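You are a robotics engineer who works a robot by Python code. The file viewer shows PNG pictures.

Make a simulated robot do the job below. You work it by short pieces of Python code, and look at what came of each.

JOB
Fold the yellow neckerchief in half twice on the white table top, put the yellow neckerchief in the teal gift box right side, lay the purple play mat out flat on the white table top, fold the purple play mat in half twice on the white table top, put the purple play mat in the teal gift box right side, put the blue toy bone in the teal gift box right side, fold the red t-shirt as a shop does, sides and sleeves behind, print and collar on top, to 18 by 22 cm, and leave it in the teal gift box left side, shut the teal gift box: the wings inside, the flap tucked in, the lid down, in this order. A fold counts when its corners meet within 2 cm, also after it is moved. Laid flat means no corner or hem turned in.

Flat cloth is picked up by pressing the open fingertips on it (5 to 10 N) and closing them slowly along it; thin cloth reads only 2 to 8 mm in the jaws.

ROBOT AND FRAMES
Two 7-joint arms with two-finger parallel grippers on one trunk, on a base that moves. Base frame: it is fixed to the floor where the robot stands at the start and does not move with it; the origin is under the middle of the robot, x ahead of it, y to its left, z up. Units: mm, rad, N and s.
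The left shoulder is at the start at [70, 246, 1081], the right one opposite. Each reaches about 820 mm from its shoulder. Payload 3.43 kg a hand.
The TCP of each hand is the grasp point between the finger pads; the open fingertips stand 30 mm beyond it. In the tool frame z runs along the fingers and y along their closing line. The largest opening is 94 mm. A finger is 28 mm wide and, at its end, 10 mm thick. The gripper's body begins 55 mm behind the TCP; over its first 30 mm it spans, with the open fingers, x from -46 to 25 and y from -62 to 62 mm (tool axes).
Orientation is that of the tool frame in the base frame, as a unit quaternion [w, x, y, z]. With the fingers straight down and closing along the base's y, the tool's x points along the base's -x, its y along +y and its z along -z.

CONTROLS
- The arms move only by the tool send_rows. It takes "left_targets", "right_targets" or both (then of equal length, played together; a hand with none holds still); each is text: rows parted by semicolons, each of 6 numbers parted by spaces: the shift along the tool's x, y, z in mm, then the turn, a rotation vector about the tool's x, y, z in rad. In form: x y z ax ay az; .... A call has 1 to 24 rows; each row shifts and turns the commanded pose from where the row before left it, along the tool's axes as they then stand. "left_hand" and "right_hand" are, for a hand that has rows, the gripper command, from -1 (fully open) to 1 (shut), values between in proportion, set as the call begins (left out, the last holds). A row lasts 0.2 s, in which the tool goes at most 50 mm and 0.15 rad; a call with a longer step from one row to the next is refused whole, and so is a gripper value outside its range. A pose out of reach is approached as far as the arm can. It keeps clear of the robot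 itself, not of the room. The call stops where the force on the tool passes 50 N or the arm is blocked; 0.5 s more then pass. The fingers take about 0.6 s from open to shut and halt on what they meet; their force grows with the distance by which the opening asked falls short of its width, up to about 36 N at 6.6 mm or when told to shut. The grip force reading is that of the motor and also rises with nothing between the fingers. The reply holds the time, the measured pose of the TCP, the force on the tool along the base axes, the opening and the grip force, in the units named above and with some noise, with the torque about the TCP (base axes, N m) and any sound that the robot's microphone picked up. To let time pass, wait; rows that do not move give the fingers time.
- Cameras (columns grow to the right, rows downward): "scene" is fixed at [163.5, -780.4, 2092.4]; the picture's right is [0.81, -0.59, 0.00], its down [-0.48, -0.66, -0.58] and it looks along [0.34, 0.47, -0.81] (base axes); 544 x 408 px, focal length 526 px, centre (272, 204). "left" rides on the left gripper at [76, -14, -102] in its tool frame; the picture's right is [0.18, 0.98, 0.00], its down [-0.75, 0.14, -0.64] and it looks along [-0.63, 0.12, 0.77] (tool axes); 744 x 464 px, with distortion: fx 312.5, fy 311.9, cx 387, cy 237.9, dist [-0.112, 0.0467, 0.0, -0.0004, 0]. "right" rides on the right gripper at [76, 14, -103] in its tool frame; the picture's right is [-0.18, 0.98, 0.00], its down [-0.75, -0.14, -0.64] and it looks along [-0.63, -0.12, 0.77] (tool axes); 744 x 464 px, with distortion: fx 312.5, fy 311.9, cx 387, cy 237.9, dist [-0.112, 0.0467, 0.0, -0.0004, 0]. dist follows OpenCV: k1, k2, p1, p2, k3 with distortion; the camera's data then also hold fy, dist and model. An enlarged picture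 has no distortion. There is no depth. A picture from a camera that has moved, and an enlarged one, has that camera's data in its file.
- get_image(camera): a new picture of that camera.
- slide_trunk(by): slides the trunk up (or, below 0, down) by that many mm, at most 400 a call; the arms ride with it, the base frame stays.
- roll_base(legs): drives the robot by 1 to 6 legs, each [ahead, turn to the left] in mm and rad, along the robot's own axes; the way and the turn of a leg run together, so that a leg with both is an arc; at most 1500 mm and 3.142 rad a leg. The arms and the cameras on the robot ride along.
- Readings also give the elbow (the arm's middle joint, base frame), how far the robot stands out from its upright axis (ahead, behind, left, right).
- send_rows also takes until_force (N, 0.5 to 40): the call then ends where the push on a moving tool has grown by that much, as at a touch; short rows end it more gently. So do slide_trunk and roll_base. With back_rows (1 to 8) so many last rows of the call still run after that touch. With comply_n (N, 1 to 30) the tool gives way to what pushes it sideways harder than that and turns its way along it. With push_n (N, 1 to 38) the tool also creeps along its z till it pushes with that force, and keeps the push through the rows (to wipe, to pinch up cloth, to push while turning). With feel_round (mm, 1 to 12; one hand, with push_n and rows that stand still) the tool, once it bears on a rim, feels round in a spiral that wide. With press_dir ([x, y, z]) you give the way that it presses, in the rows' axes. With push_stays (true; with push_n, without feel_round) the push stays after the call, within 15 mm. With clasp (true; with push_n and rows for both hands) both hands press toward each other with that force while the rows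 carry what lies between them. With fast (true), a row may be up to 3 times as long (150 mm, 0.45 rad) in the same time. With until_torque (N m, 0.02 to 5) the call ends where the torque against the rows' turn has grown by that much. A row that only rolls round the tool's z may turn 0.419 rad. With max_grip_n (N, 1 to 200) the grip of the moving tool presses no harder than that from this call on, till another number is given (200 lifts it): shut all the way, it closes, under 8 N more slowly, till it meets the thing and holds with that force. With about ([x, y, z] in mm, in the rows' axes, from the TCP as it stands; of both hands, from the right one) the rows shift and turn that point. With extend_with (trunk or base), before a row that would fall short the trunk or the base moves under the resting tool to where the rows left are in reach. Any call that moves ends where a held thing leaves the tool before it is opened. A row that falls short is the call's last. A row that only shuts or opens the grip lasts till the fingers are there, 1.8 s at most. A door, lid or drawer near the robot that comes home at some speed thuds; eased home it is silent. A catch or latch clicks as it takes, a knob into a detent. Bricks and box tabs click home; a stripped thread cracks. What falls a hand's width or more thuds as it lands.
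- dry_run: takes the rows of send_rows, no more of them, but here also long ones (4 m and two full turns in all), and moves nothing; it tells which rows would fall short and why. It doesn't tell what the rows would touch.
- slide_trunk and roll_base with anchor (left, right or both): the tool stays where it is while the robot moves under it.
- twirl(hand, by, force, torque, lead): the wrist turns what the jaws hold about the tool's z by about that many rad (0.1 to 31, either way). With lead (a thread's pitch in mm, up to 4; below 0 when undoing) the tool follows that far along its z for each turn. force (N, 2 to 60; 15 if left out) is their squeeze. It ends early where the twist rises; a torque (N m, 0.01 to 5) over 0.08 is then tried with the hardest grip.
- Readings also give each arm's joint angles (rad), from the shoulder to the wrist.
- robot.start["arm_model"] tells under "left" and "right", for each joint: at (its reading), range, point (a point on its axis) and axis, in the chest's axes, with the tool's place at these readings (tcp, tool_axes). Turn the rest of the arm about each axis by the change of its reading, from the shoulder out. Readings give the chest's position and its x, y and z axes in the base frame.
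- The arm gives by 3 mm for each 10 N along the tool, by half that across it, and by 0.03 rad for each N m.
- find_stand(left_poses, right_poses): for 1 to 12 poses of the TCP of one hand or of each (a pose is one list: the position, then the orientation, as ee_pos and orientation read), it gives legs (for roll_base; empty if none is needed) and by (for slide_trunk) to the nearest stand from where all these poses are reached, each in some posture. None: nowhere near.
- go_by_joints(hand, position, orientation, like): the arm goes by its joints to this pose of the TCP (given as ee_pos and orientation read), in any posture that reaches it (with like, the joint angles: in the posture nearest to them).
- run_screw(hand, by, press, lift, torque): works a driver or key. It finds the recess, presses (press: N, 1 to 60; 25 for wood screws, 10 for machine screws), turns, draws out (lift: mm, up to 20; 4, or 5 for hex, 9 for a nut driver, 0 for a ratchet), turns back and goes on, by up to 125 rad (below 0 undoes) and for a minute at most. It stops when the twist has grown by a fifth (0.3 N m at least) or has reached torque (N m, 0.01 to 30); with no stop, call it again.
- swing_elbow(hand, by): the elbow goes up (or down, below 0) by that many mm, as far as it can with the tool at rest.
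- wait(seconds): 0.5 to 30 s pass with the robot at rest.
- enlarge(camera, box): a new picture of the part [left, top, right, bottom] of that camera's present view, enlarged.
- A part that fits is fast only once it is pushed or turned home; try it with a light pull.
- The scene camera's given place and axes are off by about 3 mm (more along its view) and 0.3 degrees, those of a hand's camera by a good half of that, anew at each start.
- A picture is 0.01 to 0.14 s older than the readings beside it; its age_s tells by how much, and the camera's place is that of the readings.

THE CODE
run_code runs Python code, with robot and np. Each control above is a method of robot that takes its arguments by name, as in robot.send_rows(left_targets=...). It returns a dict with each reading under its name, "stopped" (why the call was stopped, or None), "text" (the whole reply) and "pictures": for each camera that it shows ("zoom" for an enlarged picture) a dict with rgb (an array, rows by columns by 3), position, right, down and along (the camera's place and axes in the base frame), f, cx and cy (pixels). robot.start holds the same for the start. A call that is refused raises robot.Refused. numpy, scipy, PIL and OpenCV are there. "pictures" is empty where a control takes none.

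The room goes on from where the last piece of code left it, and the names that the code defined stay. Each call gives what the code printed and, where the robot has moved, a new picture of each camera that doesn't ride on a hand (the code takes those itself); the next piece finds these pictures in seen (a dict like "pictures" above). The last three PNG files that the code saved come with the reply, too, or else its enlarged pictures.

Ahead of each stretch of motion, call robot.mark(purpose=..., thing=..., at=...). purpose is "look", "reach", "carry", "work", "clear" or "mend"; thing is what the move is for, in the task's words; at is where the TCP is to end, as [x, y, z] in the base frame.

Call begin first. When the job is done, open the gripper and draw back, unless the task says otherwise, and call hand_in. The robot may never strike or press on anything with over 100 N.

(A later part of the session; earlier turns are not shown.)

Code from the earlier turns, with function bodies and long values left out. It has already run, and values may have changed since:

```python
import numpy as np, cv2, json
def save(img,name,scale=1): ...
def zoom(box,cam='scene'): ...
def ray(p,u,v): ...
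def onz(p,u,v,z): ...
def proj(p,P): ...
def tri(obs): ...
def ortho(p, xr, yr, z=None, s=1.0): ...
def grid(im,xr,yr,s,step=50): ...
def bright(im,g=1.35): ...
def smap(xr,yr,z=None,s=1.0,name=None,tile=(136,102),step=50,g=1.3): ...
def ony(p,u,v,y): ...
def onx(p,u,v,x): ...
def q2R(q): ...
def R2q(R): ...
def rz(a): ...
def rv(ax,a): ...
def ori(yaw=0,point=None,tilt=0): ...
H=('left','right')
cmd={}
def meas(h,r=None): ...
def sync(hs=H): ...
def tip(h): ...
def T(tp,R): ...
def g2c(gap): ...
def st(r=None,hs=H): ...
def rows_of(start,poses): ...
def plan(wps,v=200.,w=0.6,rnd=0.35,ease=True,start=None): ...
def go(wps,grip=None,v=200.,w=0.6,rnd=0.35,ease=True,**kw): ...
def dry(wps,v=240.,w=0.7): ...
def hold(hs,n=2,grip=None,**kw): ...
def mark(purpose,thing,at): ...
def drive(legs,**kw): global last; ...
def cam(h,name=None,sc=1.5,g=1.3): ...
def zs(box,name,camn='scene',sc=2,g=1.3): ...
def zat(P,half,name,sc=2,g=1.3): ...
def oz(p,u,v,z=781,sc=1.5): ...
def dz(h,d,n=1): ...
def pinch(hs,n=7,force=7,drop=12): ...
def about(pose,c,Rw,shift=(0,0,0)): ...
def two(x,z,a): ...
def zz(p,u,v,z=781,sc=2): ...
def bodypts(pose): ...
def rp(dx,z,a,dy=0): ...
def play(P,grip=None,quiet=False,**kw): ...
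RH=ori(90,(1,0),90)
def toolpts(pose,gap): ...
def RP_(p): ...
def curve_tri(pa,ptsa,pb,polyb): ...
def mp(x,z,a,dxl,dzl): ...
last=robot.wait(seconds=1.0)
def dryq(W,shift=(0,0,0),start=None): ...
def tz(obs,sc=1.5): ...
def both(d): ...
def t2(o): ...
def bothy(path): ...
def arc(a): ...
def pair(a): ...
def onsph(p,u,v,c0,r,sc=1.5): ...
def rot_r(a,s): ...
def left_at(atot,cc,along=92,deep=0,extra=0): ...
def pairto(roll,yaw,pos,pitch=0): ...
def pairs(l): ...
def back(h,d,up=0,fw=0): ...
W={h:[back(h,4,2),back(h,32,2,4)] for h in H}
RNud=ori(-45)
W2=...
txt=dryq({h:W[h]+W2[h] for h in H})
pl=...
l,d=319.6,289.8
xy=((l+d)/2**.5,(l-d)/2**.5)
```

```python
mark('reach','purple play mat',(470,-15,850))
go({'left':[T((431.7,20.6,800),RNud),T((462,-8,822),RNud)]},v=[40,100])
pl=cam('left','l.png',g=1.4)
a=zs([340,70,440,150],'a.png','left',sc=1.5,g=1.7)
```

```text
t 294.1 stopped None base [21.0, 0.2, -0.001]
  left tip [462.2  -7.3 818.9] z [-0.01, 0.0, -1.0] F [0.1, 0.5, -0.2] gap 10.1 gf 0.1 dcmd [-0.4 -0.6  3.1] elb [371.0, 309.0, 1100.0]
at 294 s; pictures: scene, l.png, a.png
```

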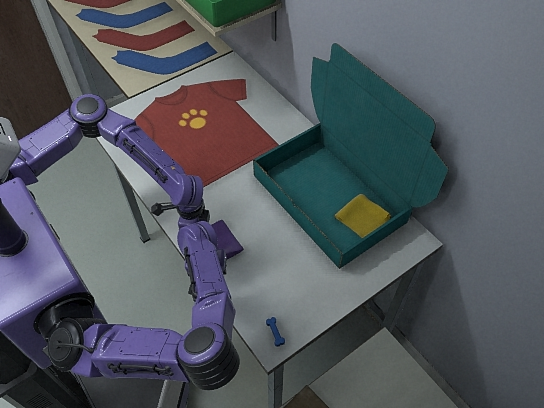

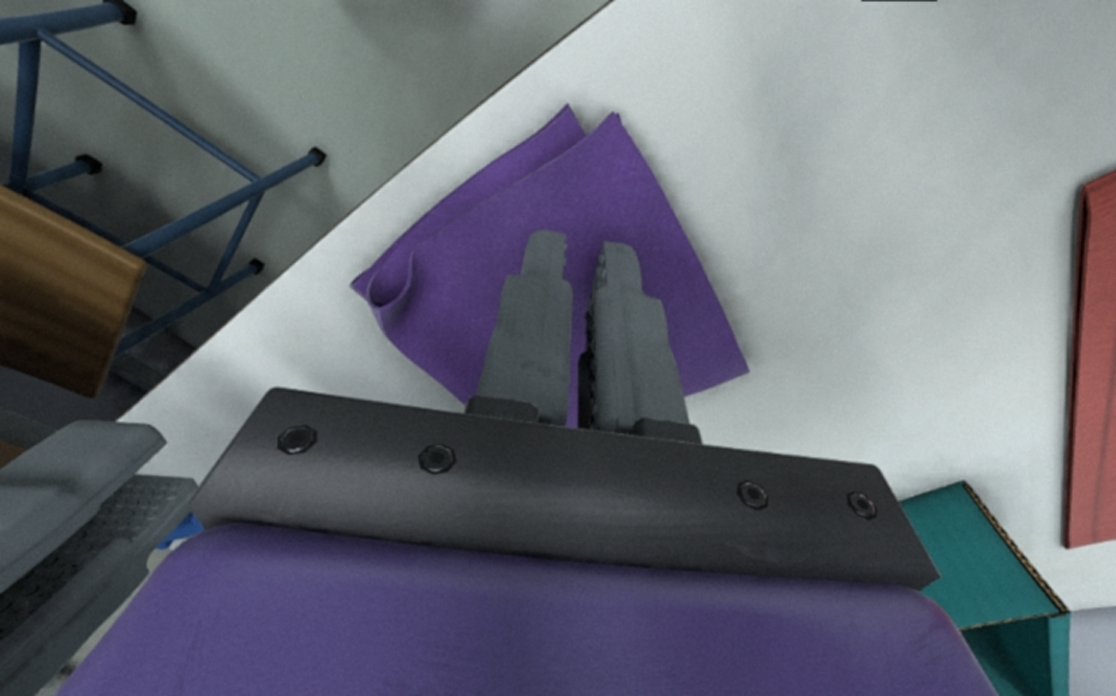

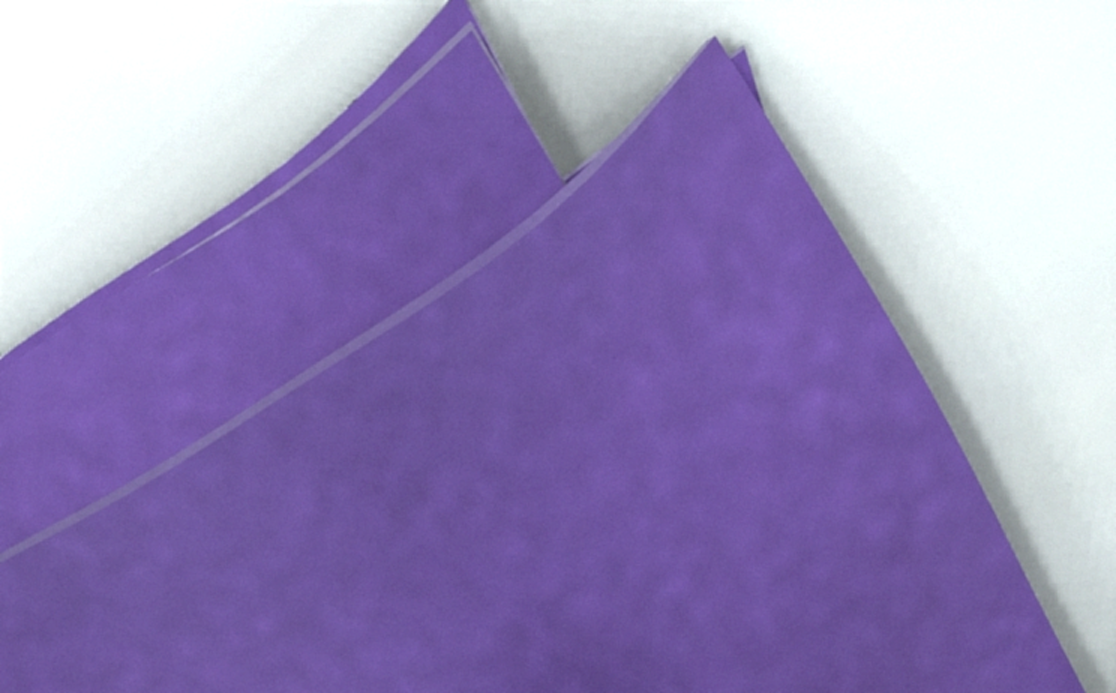

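```python
Q=[oz(a,716,37,785),oz(a,470,21,784),oz(pl,567,103,781.5),oz(a,746,47,781.5)]
print(np.round(Q,1)); print(np.round([[np.linalg.norm(p-q) for q in Q] for p in Q],1))
print('spine O',oz(pl,750,372,786).round(1),'LF',oz(pl,349,285,783).round(1))
```

```text
[[431.8  26.1 785. ]
 [423.1  14.6 784. ]
 [421.7  14.5 781.5]
 [433.9  27.1 781.5]]
[[ 0.  14.5 15.8  4.2]
 [14.5  0.   2.9 16.8]
 [15.8  2.9  0.  17.6]
 [ 4.2 16.8 17.6  0. ]]
spine O [564.8  20.1 786. ] LF [ 425.5 -101.7  783. ]
at 294 s; pictures: none, as the robot has not moved
```

```python
el=np.array([0.574,0.819,0]); ed=np.array([0.819,-0.574,0])
RN2=ori(-35,(el[0],el[1]),1.3)
print([(RN2@np.array([0,s*15,0])).round(2) for s in (1,-1)])
sync(); mark('mend','purple play mat',(426.4,21,813))
go({'left':[T((440,10,803),RN2),T((426.2,21,790),RN2)]},grip={'left':26},v=80)
hold(['left'],2,quiet=True); M0=np.array(last['left_moment']); F0=np.array(last['left_wrist_force'])
play({'left':dz('left',[0,0,-10],3)},until_force=4,quiet=True); print('touch',tip('left'))
hold(['left'],3,push_n=8,quiet=True)
dM=np.array(last['left_moment'])-M0; dF=np.array(last['left_wrist_force'])-F0
print(tip('left'),meas('left')[1][:,2].round(3),dM,dF)
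r_=tip('left')-meas('left')[0]; Mt=dM-np.cross(r_/1000,dF); cop=np.array([-Mt[1],Mt[0],0])/dF[2]*1000
print('centre of pressure l,d',(cop@el).round(1),(cop@ed).round(1))
a0=zs([335,140,435,215],'a0.png','left',sc=1.5,g=1.7)
```

```text
[array([ 8.6, 12.3,  0.3]), array([ -8.6, -12.3,  -0.3])]
t 295.7 stopped None base [21.0, 0.2, -0.001]
  left tip [425.8  21.  789.9] z [0.01, 0.02, -1.0] F [-0.4, 0.2, 0.4] gap 26.2 gf 0.1 dcmd [0.3 0.  0.1] elb [364.0, 335.0, 1097.9]
touch [426.1  20.3 783.2]
[426.   20.4 782.7] [ 0.  0. -1.] [-0.1 -0.1  0. ] [0.2 0.7 6.2]
centre of pressure l,d -6.3 14.6
at 299 s; pictures: scene, a0.png
```

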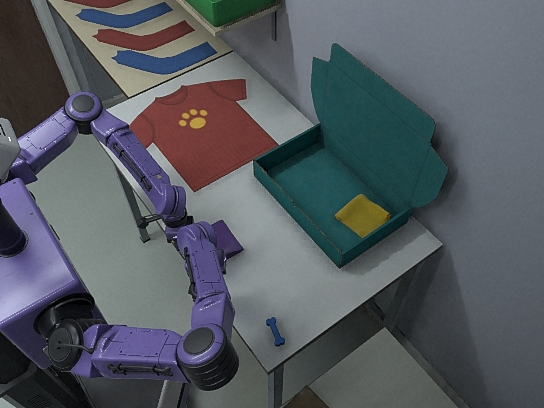

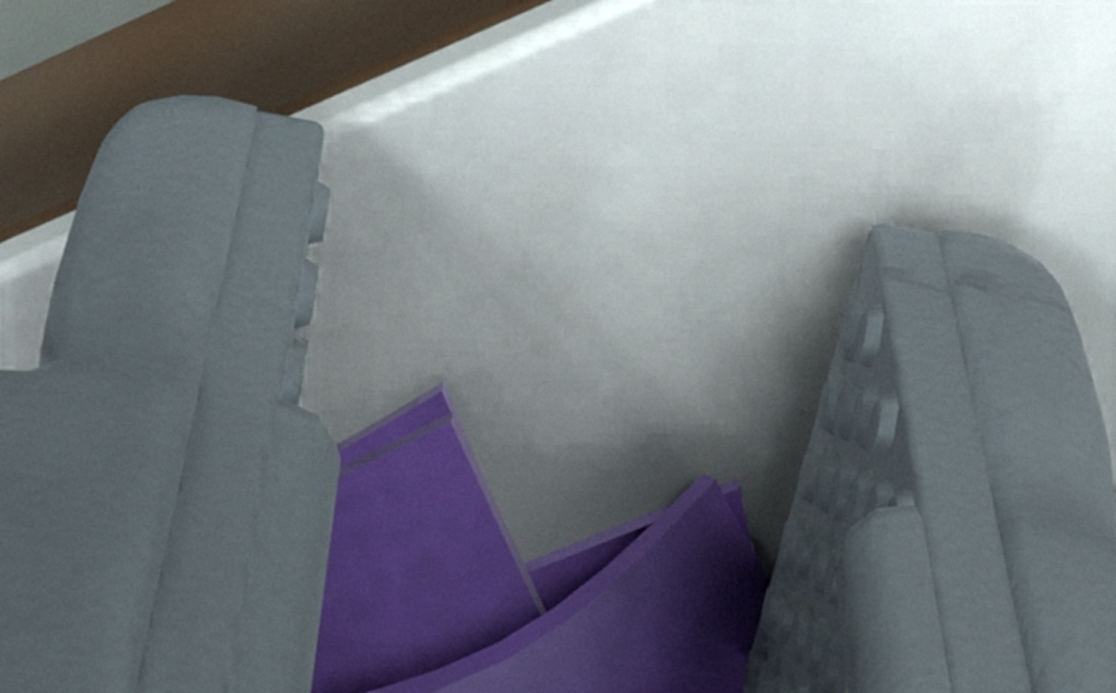

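```python
hold(['left'],3,grip={'left':16},push_n=8); sync(['left'])
a0=zs([335,140,435,215],'a0.png','left',sc=1.5,g=1.7)
mark('reach','purple play mat',(490,-35,850))
go({'left':[T(tip('left')+np.array([0,0,17]),RN2),T((470,-15,822),ori(-50))]},v=[40,100])
pl=cam('left','l.png',g=1.4)
```

```text
t 299.7 stopped None base [21.0, 0.2, -0.001]
  left tip [425.6  19.6 782.6] z [0.01, 0.01, -1.0] F [-0.8, 1.1, 7.8] gap 15.8 gf 1.0 dcmd [0. 0. 0.] elb [365.0, 334.0, 1095.0]
t 301.6 stopped None base [21.0, 0.2, -0.001]
  left tip [469.8 -13.5 818.2] z [-0.01, 0.0, -1.0] F [-1.0, 0.5, -0.3] gap 15.6 gf 0.0 dcmd [ 0.  -1.4  3.8] elb [372.0, 302.0, 1098.0]
at 302 s; pictures: scene, a0.png, l.png
```

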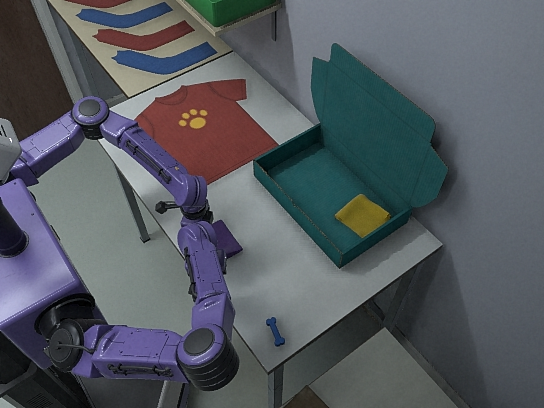

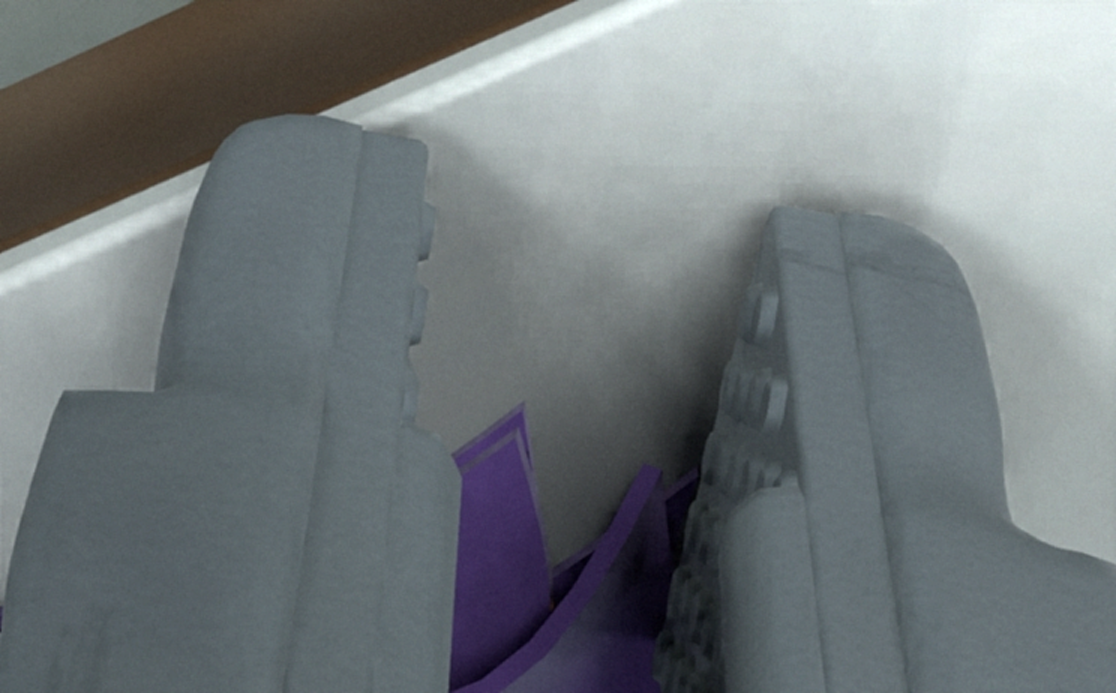

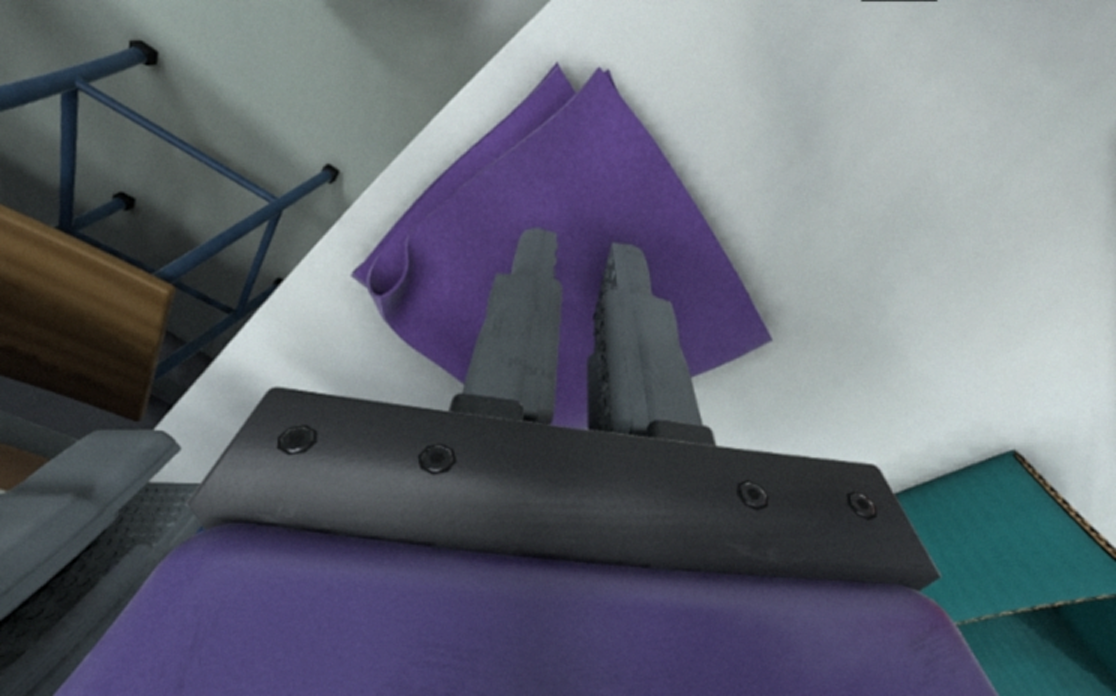

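```python
a=zs([345,25,430,85],'a.png','left',sc=1.5,g=1.7)
Q=[oz(pl,599,68,785),oz(pl,557,67,784),oz(pl,557,63,781.5),oz(pl,608,69,781.5)]
print(np.round(Q,1)); print(np.round([[np.linalg.norm(p-q) for q in Q] for p in Q],1))
print('spine O',oz(pl,772,340,786).round(1),'LF',oz(pl,352,274,783).round(1))
```

```text
[[429.3  26.5 785. ]
 [420.9  16.4 784. ]
 [420.1  16.9 781.5]
 [431.7  28.4 781.5]]
[[ 0.  13.2 13.7  4.7]
 [13.2  0.   2.6 16.3]
 [13.7  2.6  0.  16.3]
 [ 4.7 16.3 16.3  0. ]]
spine O [562.3  21.7 786. ] LF [423.  -98.3 783. ]
at 302 s; pictures: a.png
```

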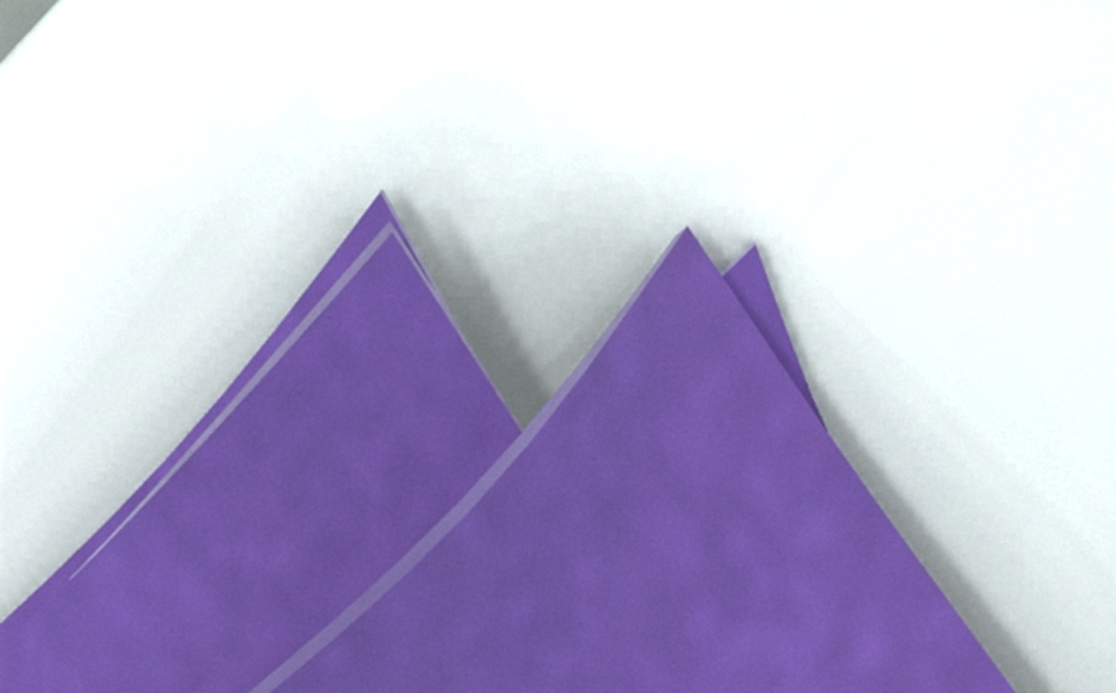

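```python
_=smap((730,1020),(-320,-60),z=786,s=2.6,name='m.png',step=20,g=1.5)
yg=-50
Wr=[T((352,-110,790),ori(55,(1,0),15)),T((358,yg-8,728),ori(82,(1,0),42)),T((355,yg-2,745),ori(90,(1,0),70)),T((345,yg,774),RH),T((401,yg,781),RH)]
Wl=[T((492,-38,792),ori(-50)),T((492,-38,786),ori(-50)),T((441,-63,786),ori(-50)),T((441,-63,786),ori(-50)),T((441,-63,786),ori(-50))]
print(dryq({'left':Wl,'right':Wr}))
for q in Wr: 
    P=toolpts(q,56); print((q[0]+30*q[1][:,2]).round(0),'max x',P[:,0].max().round(0))
```

```text
every row is in reach
[ 352. -110.  790.] max x 405.0
[358. -58. 728.] max x 387.0
[355. -52. 745.] max x 368.0
[345. -50. 774.] max x 345.0
[401. -50. 781.] max x 401.0
at 302 s; pictures: scene, m.png
```

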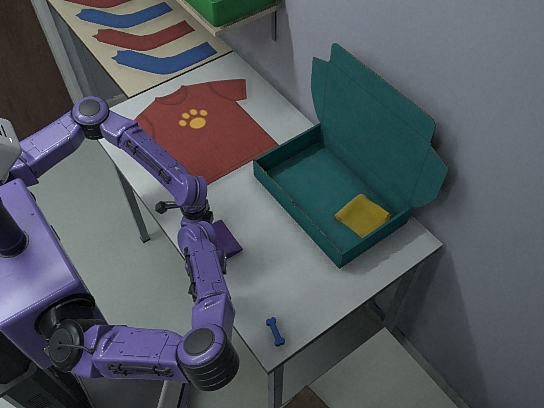

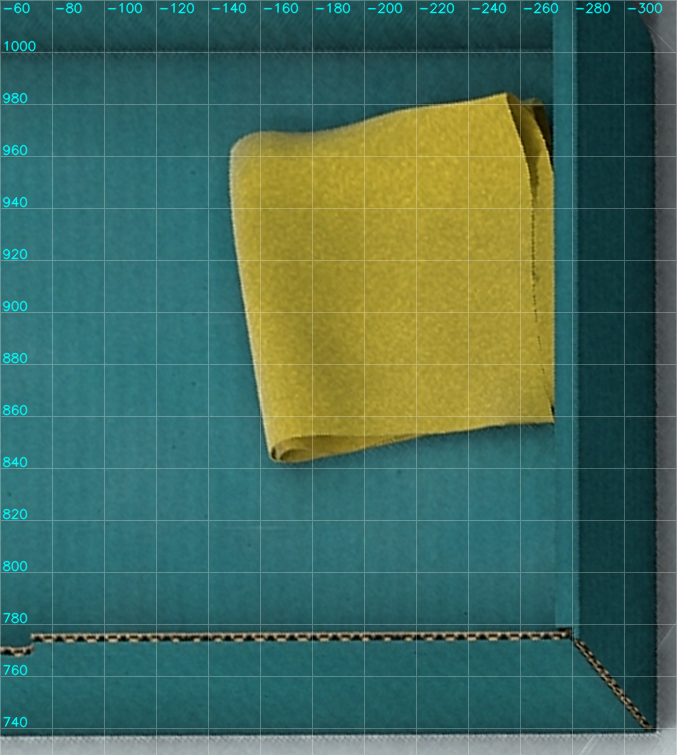

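```python
sync()
Wl=[T((478,-22,815),ori(-50)),T((485,-30,808),ori(-50)),T((490,-36,802),ori(-50)),T((492,-38,797),ori(-50))]
Wr=[T((348,-110,795),ori(55,(1,0),15)),T((356,yg-8,728),ori(82,(1,0),42)),T((352,yg-2,745),ori(90,(1,0),70)),T((342,yg,776),RH)]
txt=dryq({'left':Wl,'right':Wr}); print(txt)
if 'every row' in txt:
    mark('reach','purple play mat',(312,yg,776))
    go({'left':Wl,'right':Wr},grip={'left':50,'right':56},v=160,w=0.7)
    mark('carry','purple play mat',(441,-63,815))
    play({'left':dz('left',[0,0,-16],5)},until_force=3.5,quiet=True); print('touch',tip('left'))
    p,R=cmd['left']
    go({'left':[(p+np.array([-51,-25,0]),R)]},v=60,push_n=5); sync()
    pl=cam('left','l.png',g=1.4); pr=cam('right','r.png',g=1.5)
```

```text
every row is in reach
t 306.1 stopped None base [21.0, 0.2, -0.001]
  left tip [492.3 -38.4 796.7] z [-0.0, 0.0, -1.0] F [0.9, 0.4, 1.2] gap 50.4 gf 0.1 dcmd [-0.4  0.5  0.3] elb [377.0, 269.0, 1084.0]
  right tip [342.7 -49.9 775.7] z [1.0, -0.0, 0.0] F [-2.3, 4.0, 1.1] gap 56.4 gf 0.1 dcmd [-0.7 -0.2  0.3] elb [266.0, -337.0, 873.0]
touch [492.5 -38.7 784.2]
t 309.7 stopped None base [21.0, 0.2, -0.001]
  left tip [442.  -62.  783.7] z [0.0, 0.0, -1.0] F [1.5, 1.2, 6.2] gap 50.4 gf 0.0 dcmd [0. 0. 0.] elb [378.0, 256.0, 1087.0]
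at 310 s; pictures: scene, l.png, r.png
```

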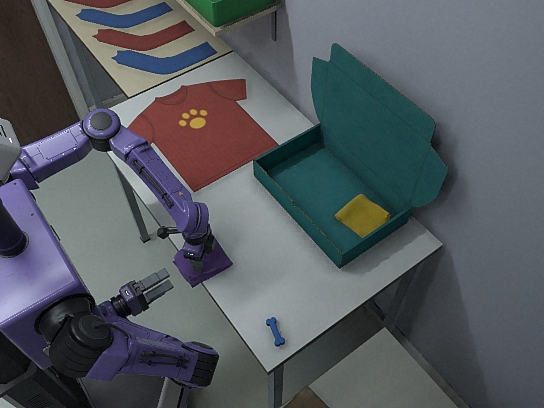

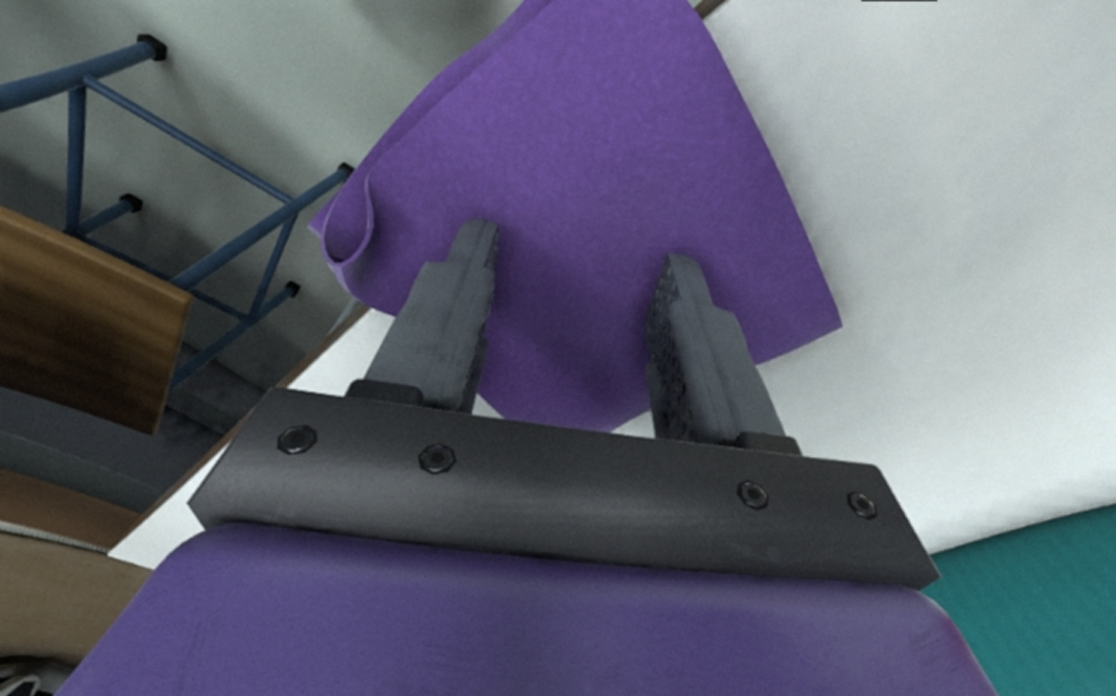

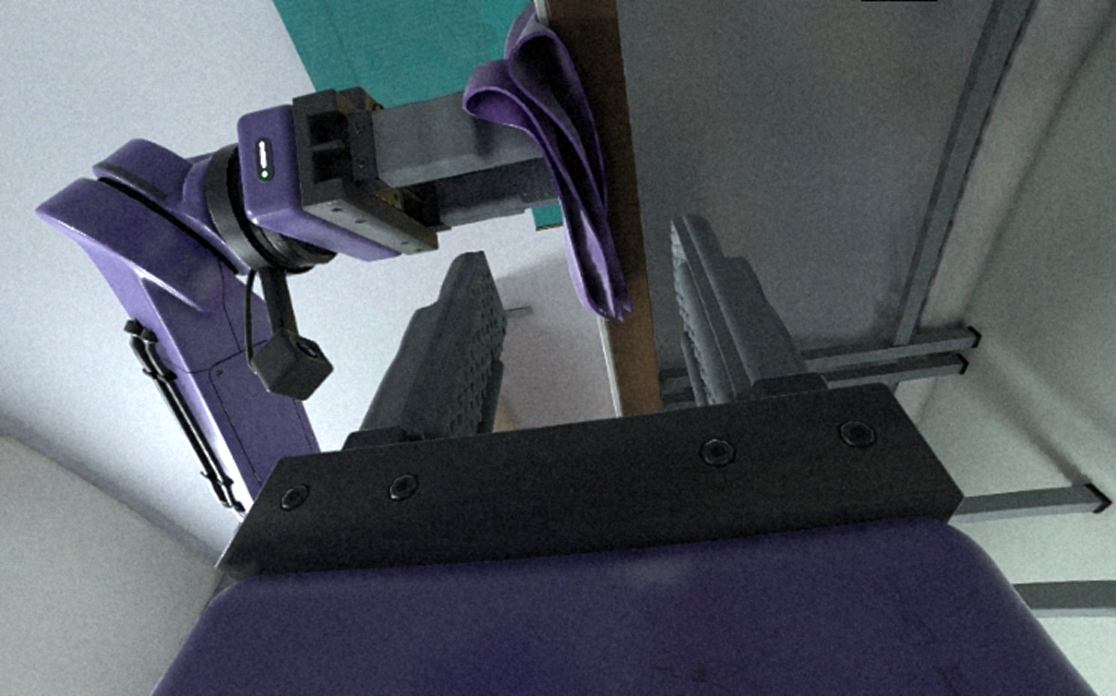

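```python
print([oz(pl,*uv,780).round(1) for uv in ((364,312),(110,553),(704,18))])
mark('reach','purple play mat',(370.5,yg,782))
go({'right':[T((400.5,yg,781.5),RH)]},grip={'right':46},v=70)
hold(['right'],4,grip={'right':0},max_grip_n=30)
pr=cam('right','r.png',g=1.5)
b=zat((385,-30,785),22,'b.png',sc=2,g=1.7)
```

```text
[array([ 404.1, -131.5,  780. ]), array([ 404. , -422.3,  780. ]), array([405.4,   6.3, 780. ])]
t 311.6 stopped None base [21.0, 0.2, -0.001]
  right tip [400.3 -50.1 781.7] z [1.0, -0.0, 0.0] F [-2.4, 4.1, 1.4] gap 46.3 gf 0.2 dcmd [ 0.2  0.  -0.2] elb [305.0, -334.0, 909.0]
t 313.5 stopped None base [21.0, 0.2, -0.001]
  right tip [400.  -50.  781.7] z [1.0, 0.0, -0.0] F [-2.5, 4.1, 1.5] gap 6.0 gf 29.3 dcmd [ 0.5  0.  -0.2] elb [305.0, -334.0, 910.0]
at 314 s; pictures: scene, r.png, b.png
```

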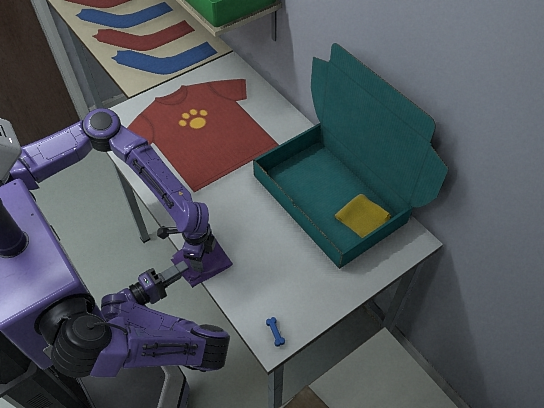

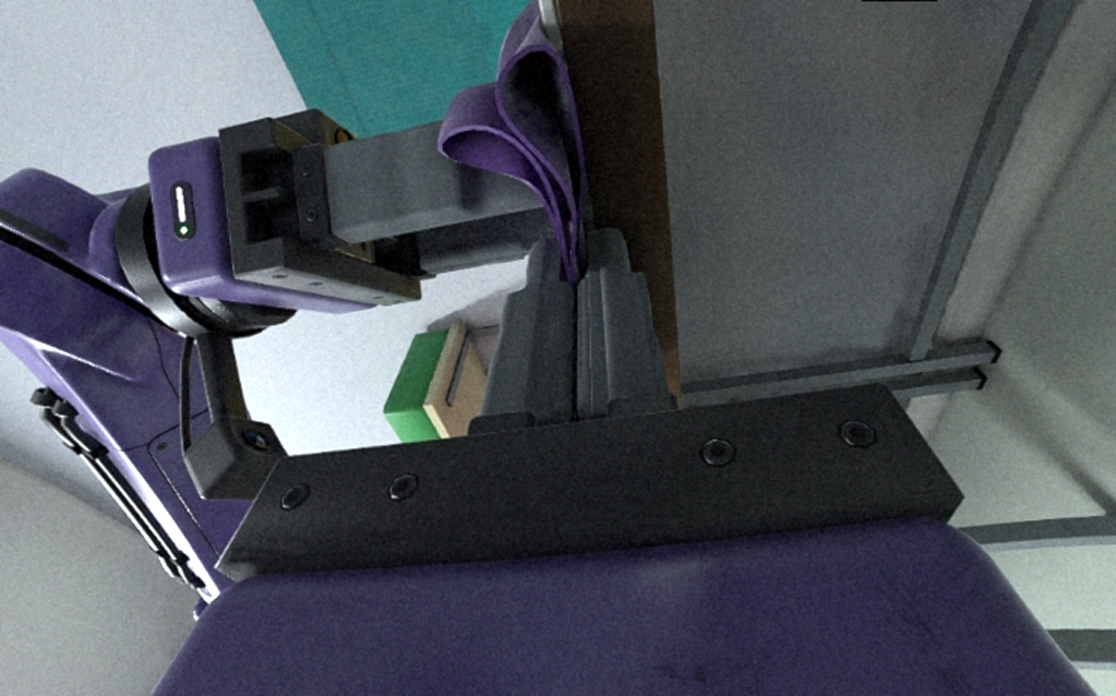

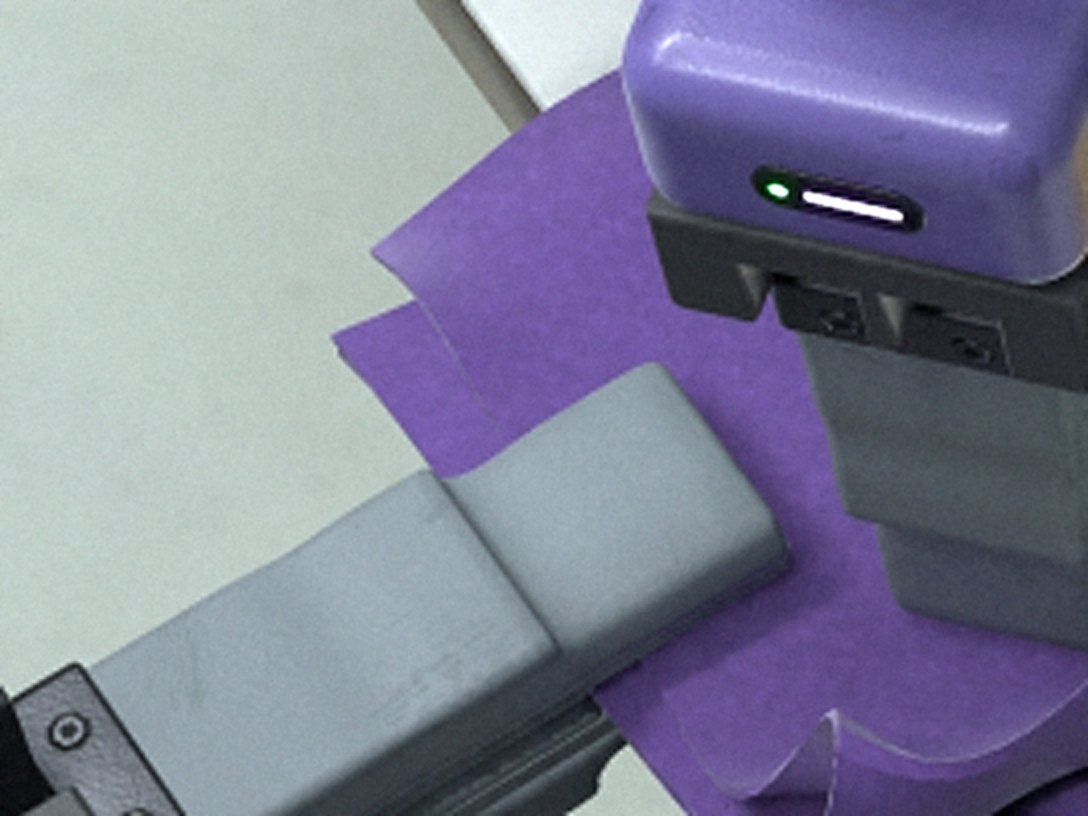

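```python
sync()
Wl=[T((445,-50,835),ori(-50)),T((430,60,900),ori(-45)),T((400,170,940),ori(-35)),T((385,250,960),ori(-25)),T((380,280,965),ori(-15)),T((380,290,965),ori(-10)),T((380,290,965),ori(-10))]
Wr=[cmd['right'],T((402,yg,790),RP_(84)),T((412,yg,822),RP_(62)),T((440,yg-5,862),RP_(42)),T((485,yg-40,925),ori(80,(1,0),22)),T((545,-170,985),ori(40,(1,0),6)),T((573,-258,1000),ori(0))]
txt=dryq({'left':Wl,'right':Wr}); print(txt)
if 'every row' in txt:
    mark('carry','purple play mat',(573,-258,1030))
    go({'left':Wl,'right':Wr},v=[110,170,150,120,120,130,130],w=0.65)
    pr=cam('right','r.png',g=1.5)
    b=zat((573,-258,950),36,'b.png',sc=2,g=1.7)
```

```text
every row is in reach
t 320.7 stopped None base [21.0, 0.2, -0.001]
  left tip [379.7 289.6 962.9] z [0.0, -0.01, -1.0] F [0.5, 0.1, 0.9] gap 50.4 gf 0.0 dcmd [0.3 0.2 2.1] elb [150.0, 528.0, 1118.0]
  right tip [ 574.3 -259.2  998.8] z [0.0, 0.0, -1.0] F [0.8, 0.2, -0.3] gap 4.3 gf 24.5 dcmd [-1.2  1.3  1.2] elb [298.0, -436.0, 1144.0]
at 321 s; pictures: scene, r.png, b.png
```

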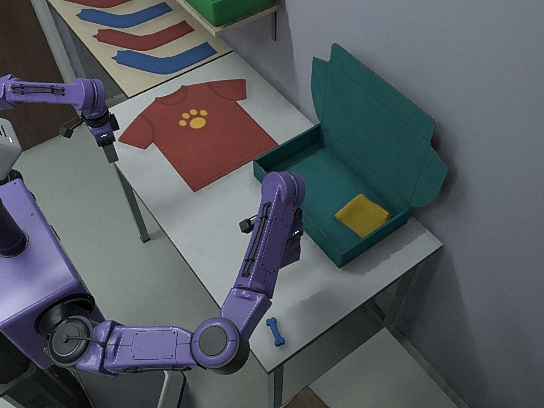

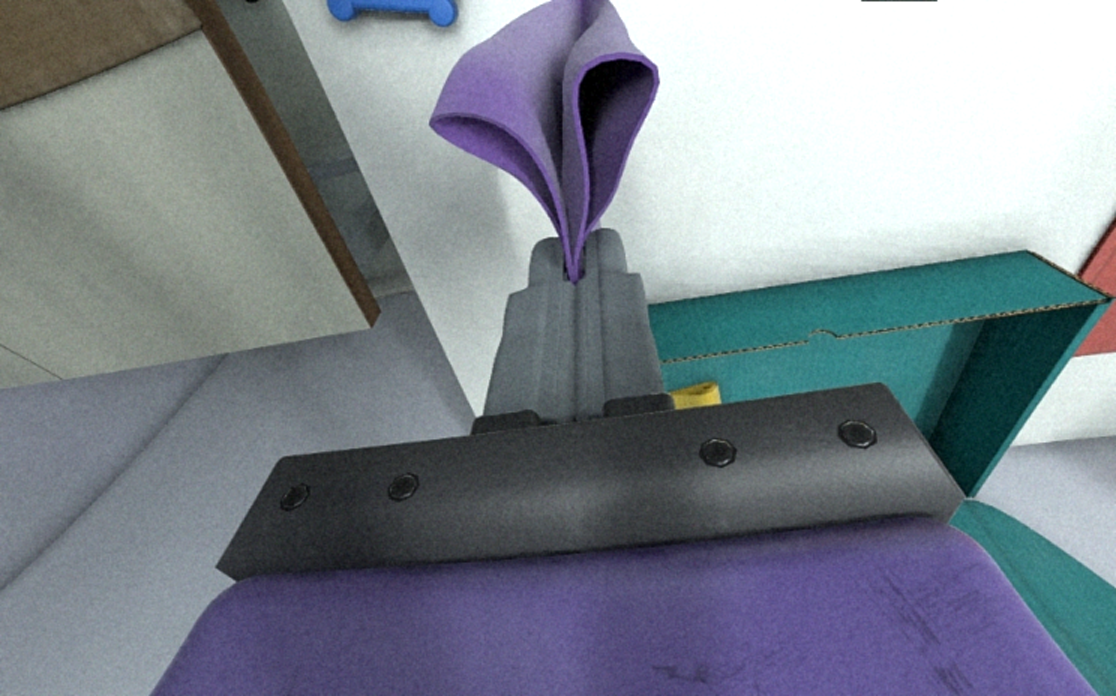

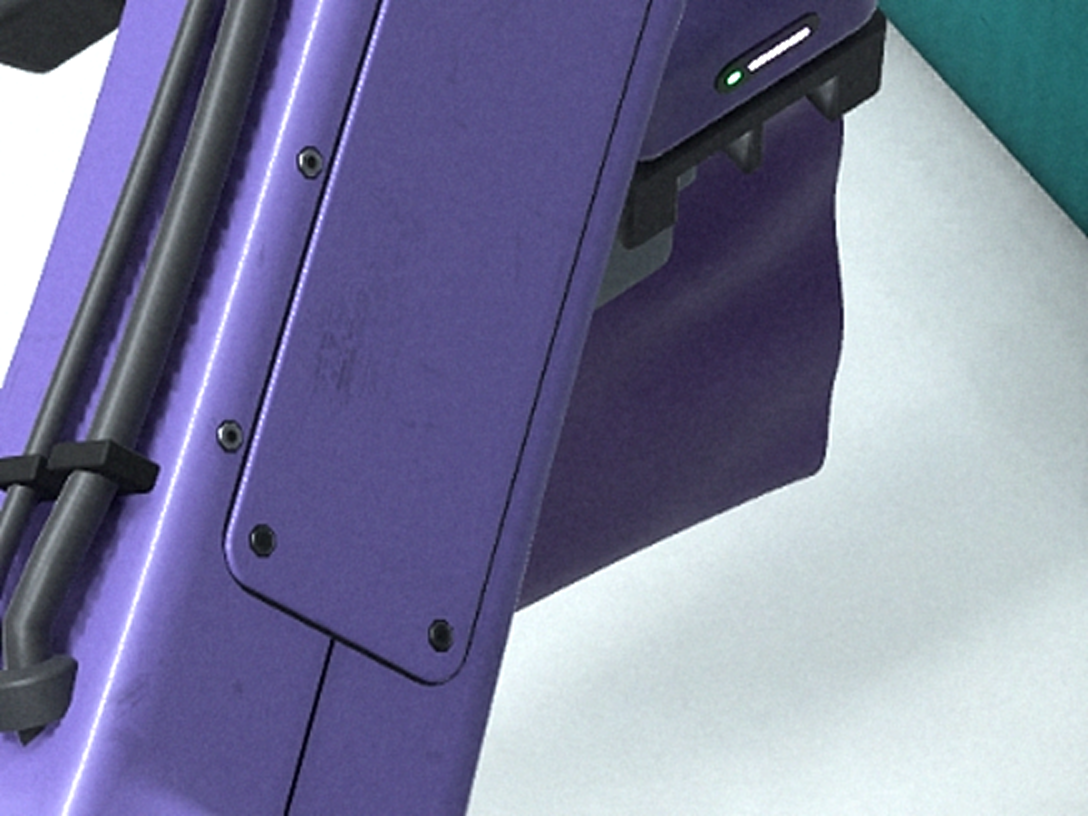

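```python
mark('carry','purple play mat',(768,-259,1030))
drive([[194,0]])
W={'right':[T((829,-262,990),ori(0)),T((829,-262,925),ori(0))]}
lay=[T((829,-256,902),ori(0,(0,-1),3)),T((829,-230,873),ori(0,(0,-1),11)),T((829,-188,832),ori(0,(0,-1),20)),T((829,-146,799),ori(0,(0,-1),27))]
txt=dryq({'right':W['right']+lay}); print(txt)
if 'every row' in txt:
    mark('carry','purple play mat',(829,-262,955))
    go(W,v=110)
    pr=cam('right','r.png',g=1.5)
    b=zat((815,-250,850),36,'b.png',sc=2,g=1.7)
```

```text
t 322.8 stopped None base [209.7, -4.8, -0.001]
  left tip [576.9 289.9 962.4] z [-0.01, -0.0, -1.0] F [0.1, 0.8, 0.7] gap 50.4 gf 0.2 dcmd [0. 0. 0.] elb [347.0, 527.0, 1119.0]
  right tip [ 772.1 -258.4  998.1] z [-0.0, 0.0, -1.0] F [1.1, 0.0, 0.1] gap 4.3 gf 24.3 dcmd [0. 0. 0.] elb [495.0, -436.0, 1145.0]
every row is in reach
t 324.7 stopped None base [209.7, -4.8, -0.001]
  right tip [ 828.3 -262.   926. ] z [0.0, 0.0, -1.0] F [0.6, 0.0, 0.7] gap 4.3 gf 24.5 dcmd [ 0.8  0.1 -1. ] elb [526.0, -405.0, 1108.0]
at 325 s; pictures: scene, r.png, b.png
```

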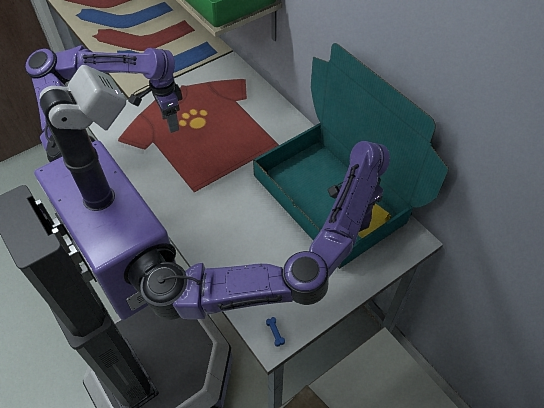

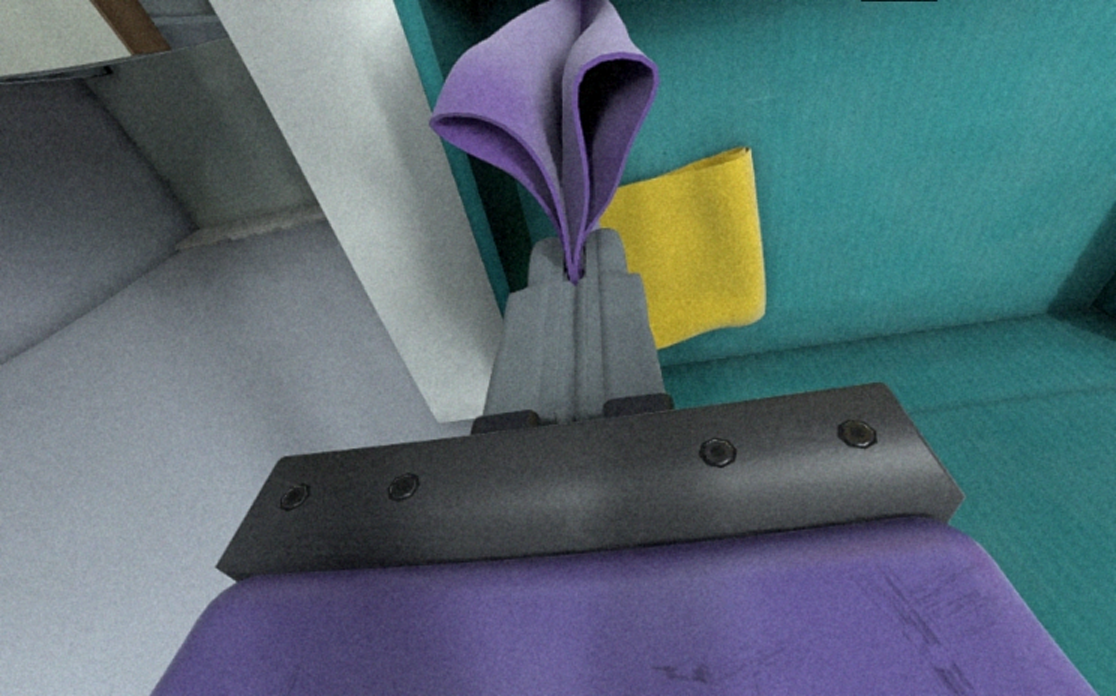

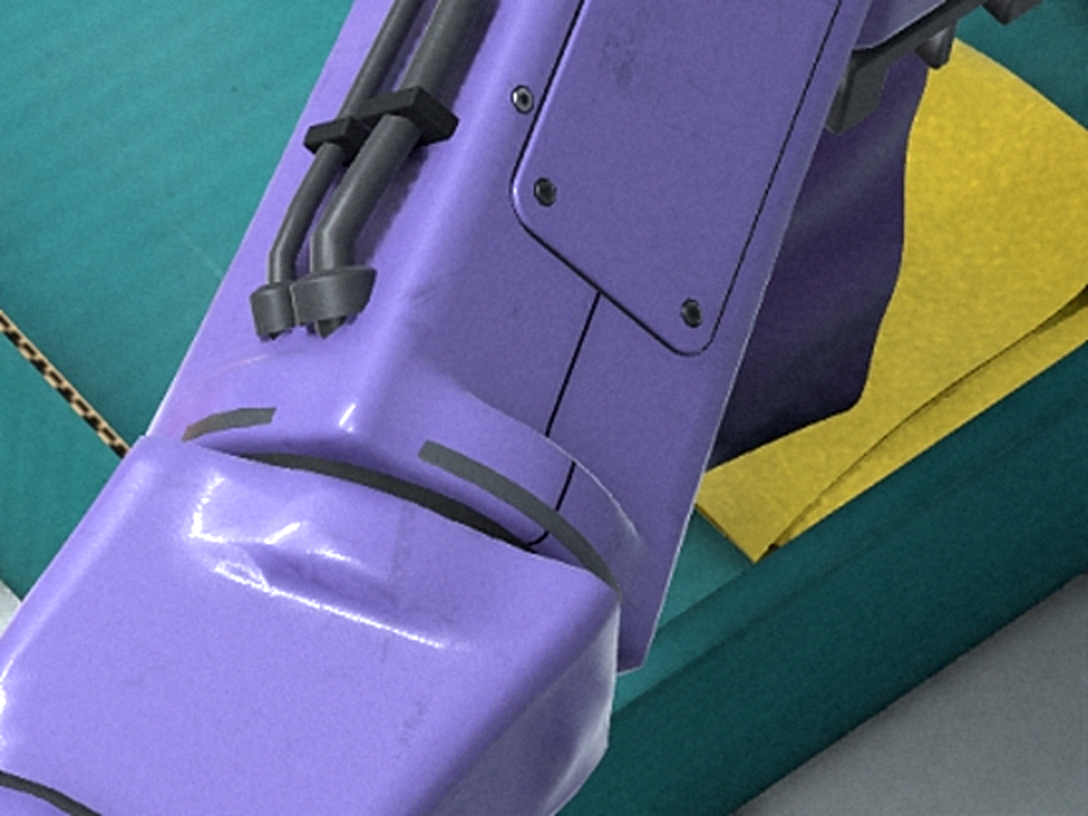

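```python
print(oz(pr,748,148,790).round(1), oz(pr,765,312,790).round(1), 'spine O',t2([(b,858,405,2),(b,858,405,2)]) if False else onz(b,429,202,815).round(1))
mark('carry','purple play mat',(829,-132,826))
go({'right':lay},v=[50,65,70,60],w=0.4)
pr=cam('right','r.png',g=1.5)
b=zat((830,-190,790),34,'b.png',sc=2,g=1.7)
```

```text
[ 841.3 -168.5  790. ] [ 957.6 -152.8  790. ] spine O [ 882.5 -269.3  815. ]
t 328.4 stopped None base [209.7, -4.8, -0.001]
  right tip [ 828.3 -145.8  800.3] z [0.0, -0.45, -0.89] F [0.3, 0.6, 0.6] gap 4.3 gf 23.9 dcmd [ 0.7 -0.2 -1.3] elb [574.0, -254.0, 1066.0]
at 328 s; pictures: scene, r.png, b.png
```

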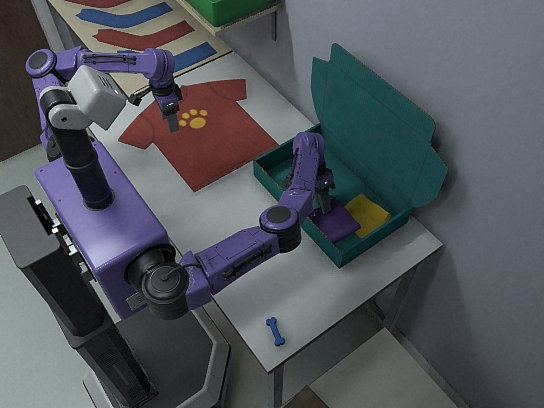

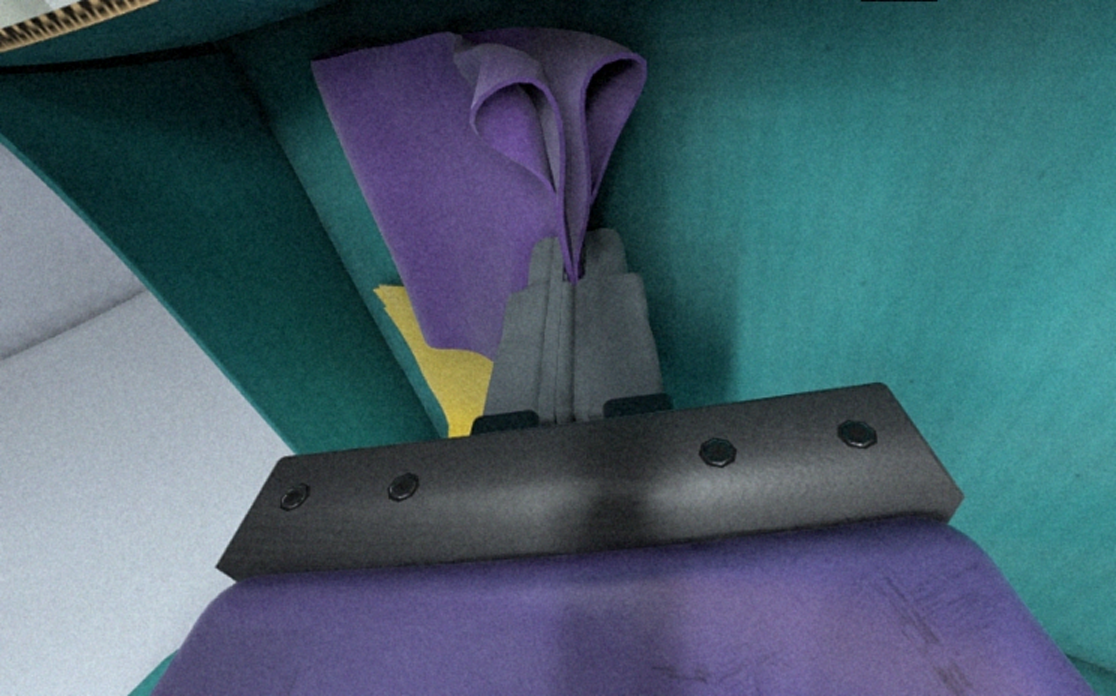

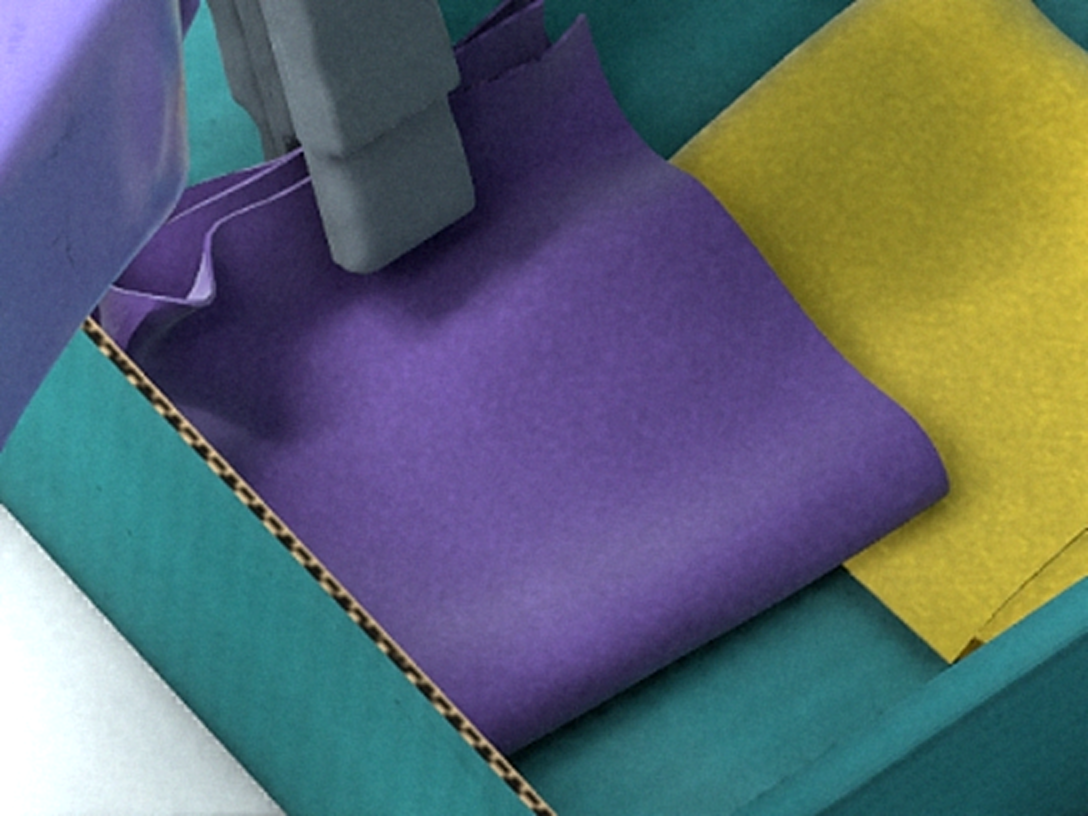

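```python
sync(); Rr=cmd['right'][1]
mark('clear','purple play mat',(815,-110,930))
hold(['right'],1,grip={'right':20},quiet=True)
W={'right':[T((828.5,-128,806),Rr),T((828.5,-103,814),Rr),T((826,-95,850),ori(0,(0,-1),20)),T((815,-120,900),ori(10,(0,-1),8))]}
print(dryq(W))
go(W,v=[40,60,110,130])
pr=cam('right','r.png',g=1.5)
b=zat((850,-170,790),34,'b.png',sc=2,g=1.7)
```

```text
every row is in reach
t 331.6 stopped None base [209.7, -4.8, -0.001]
  right tip [ 815.  -119.9  899.6] z [0.0, -0.14, -0.99] F [0.7, 0.2, 0.0] gap 20.4 gf 0.1 dcmd [ 0.1 -0.1  0.4] elb [565.0, -314.0, 1106.0]
at 332 s; pictures: scene, r.png, b.png
```

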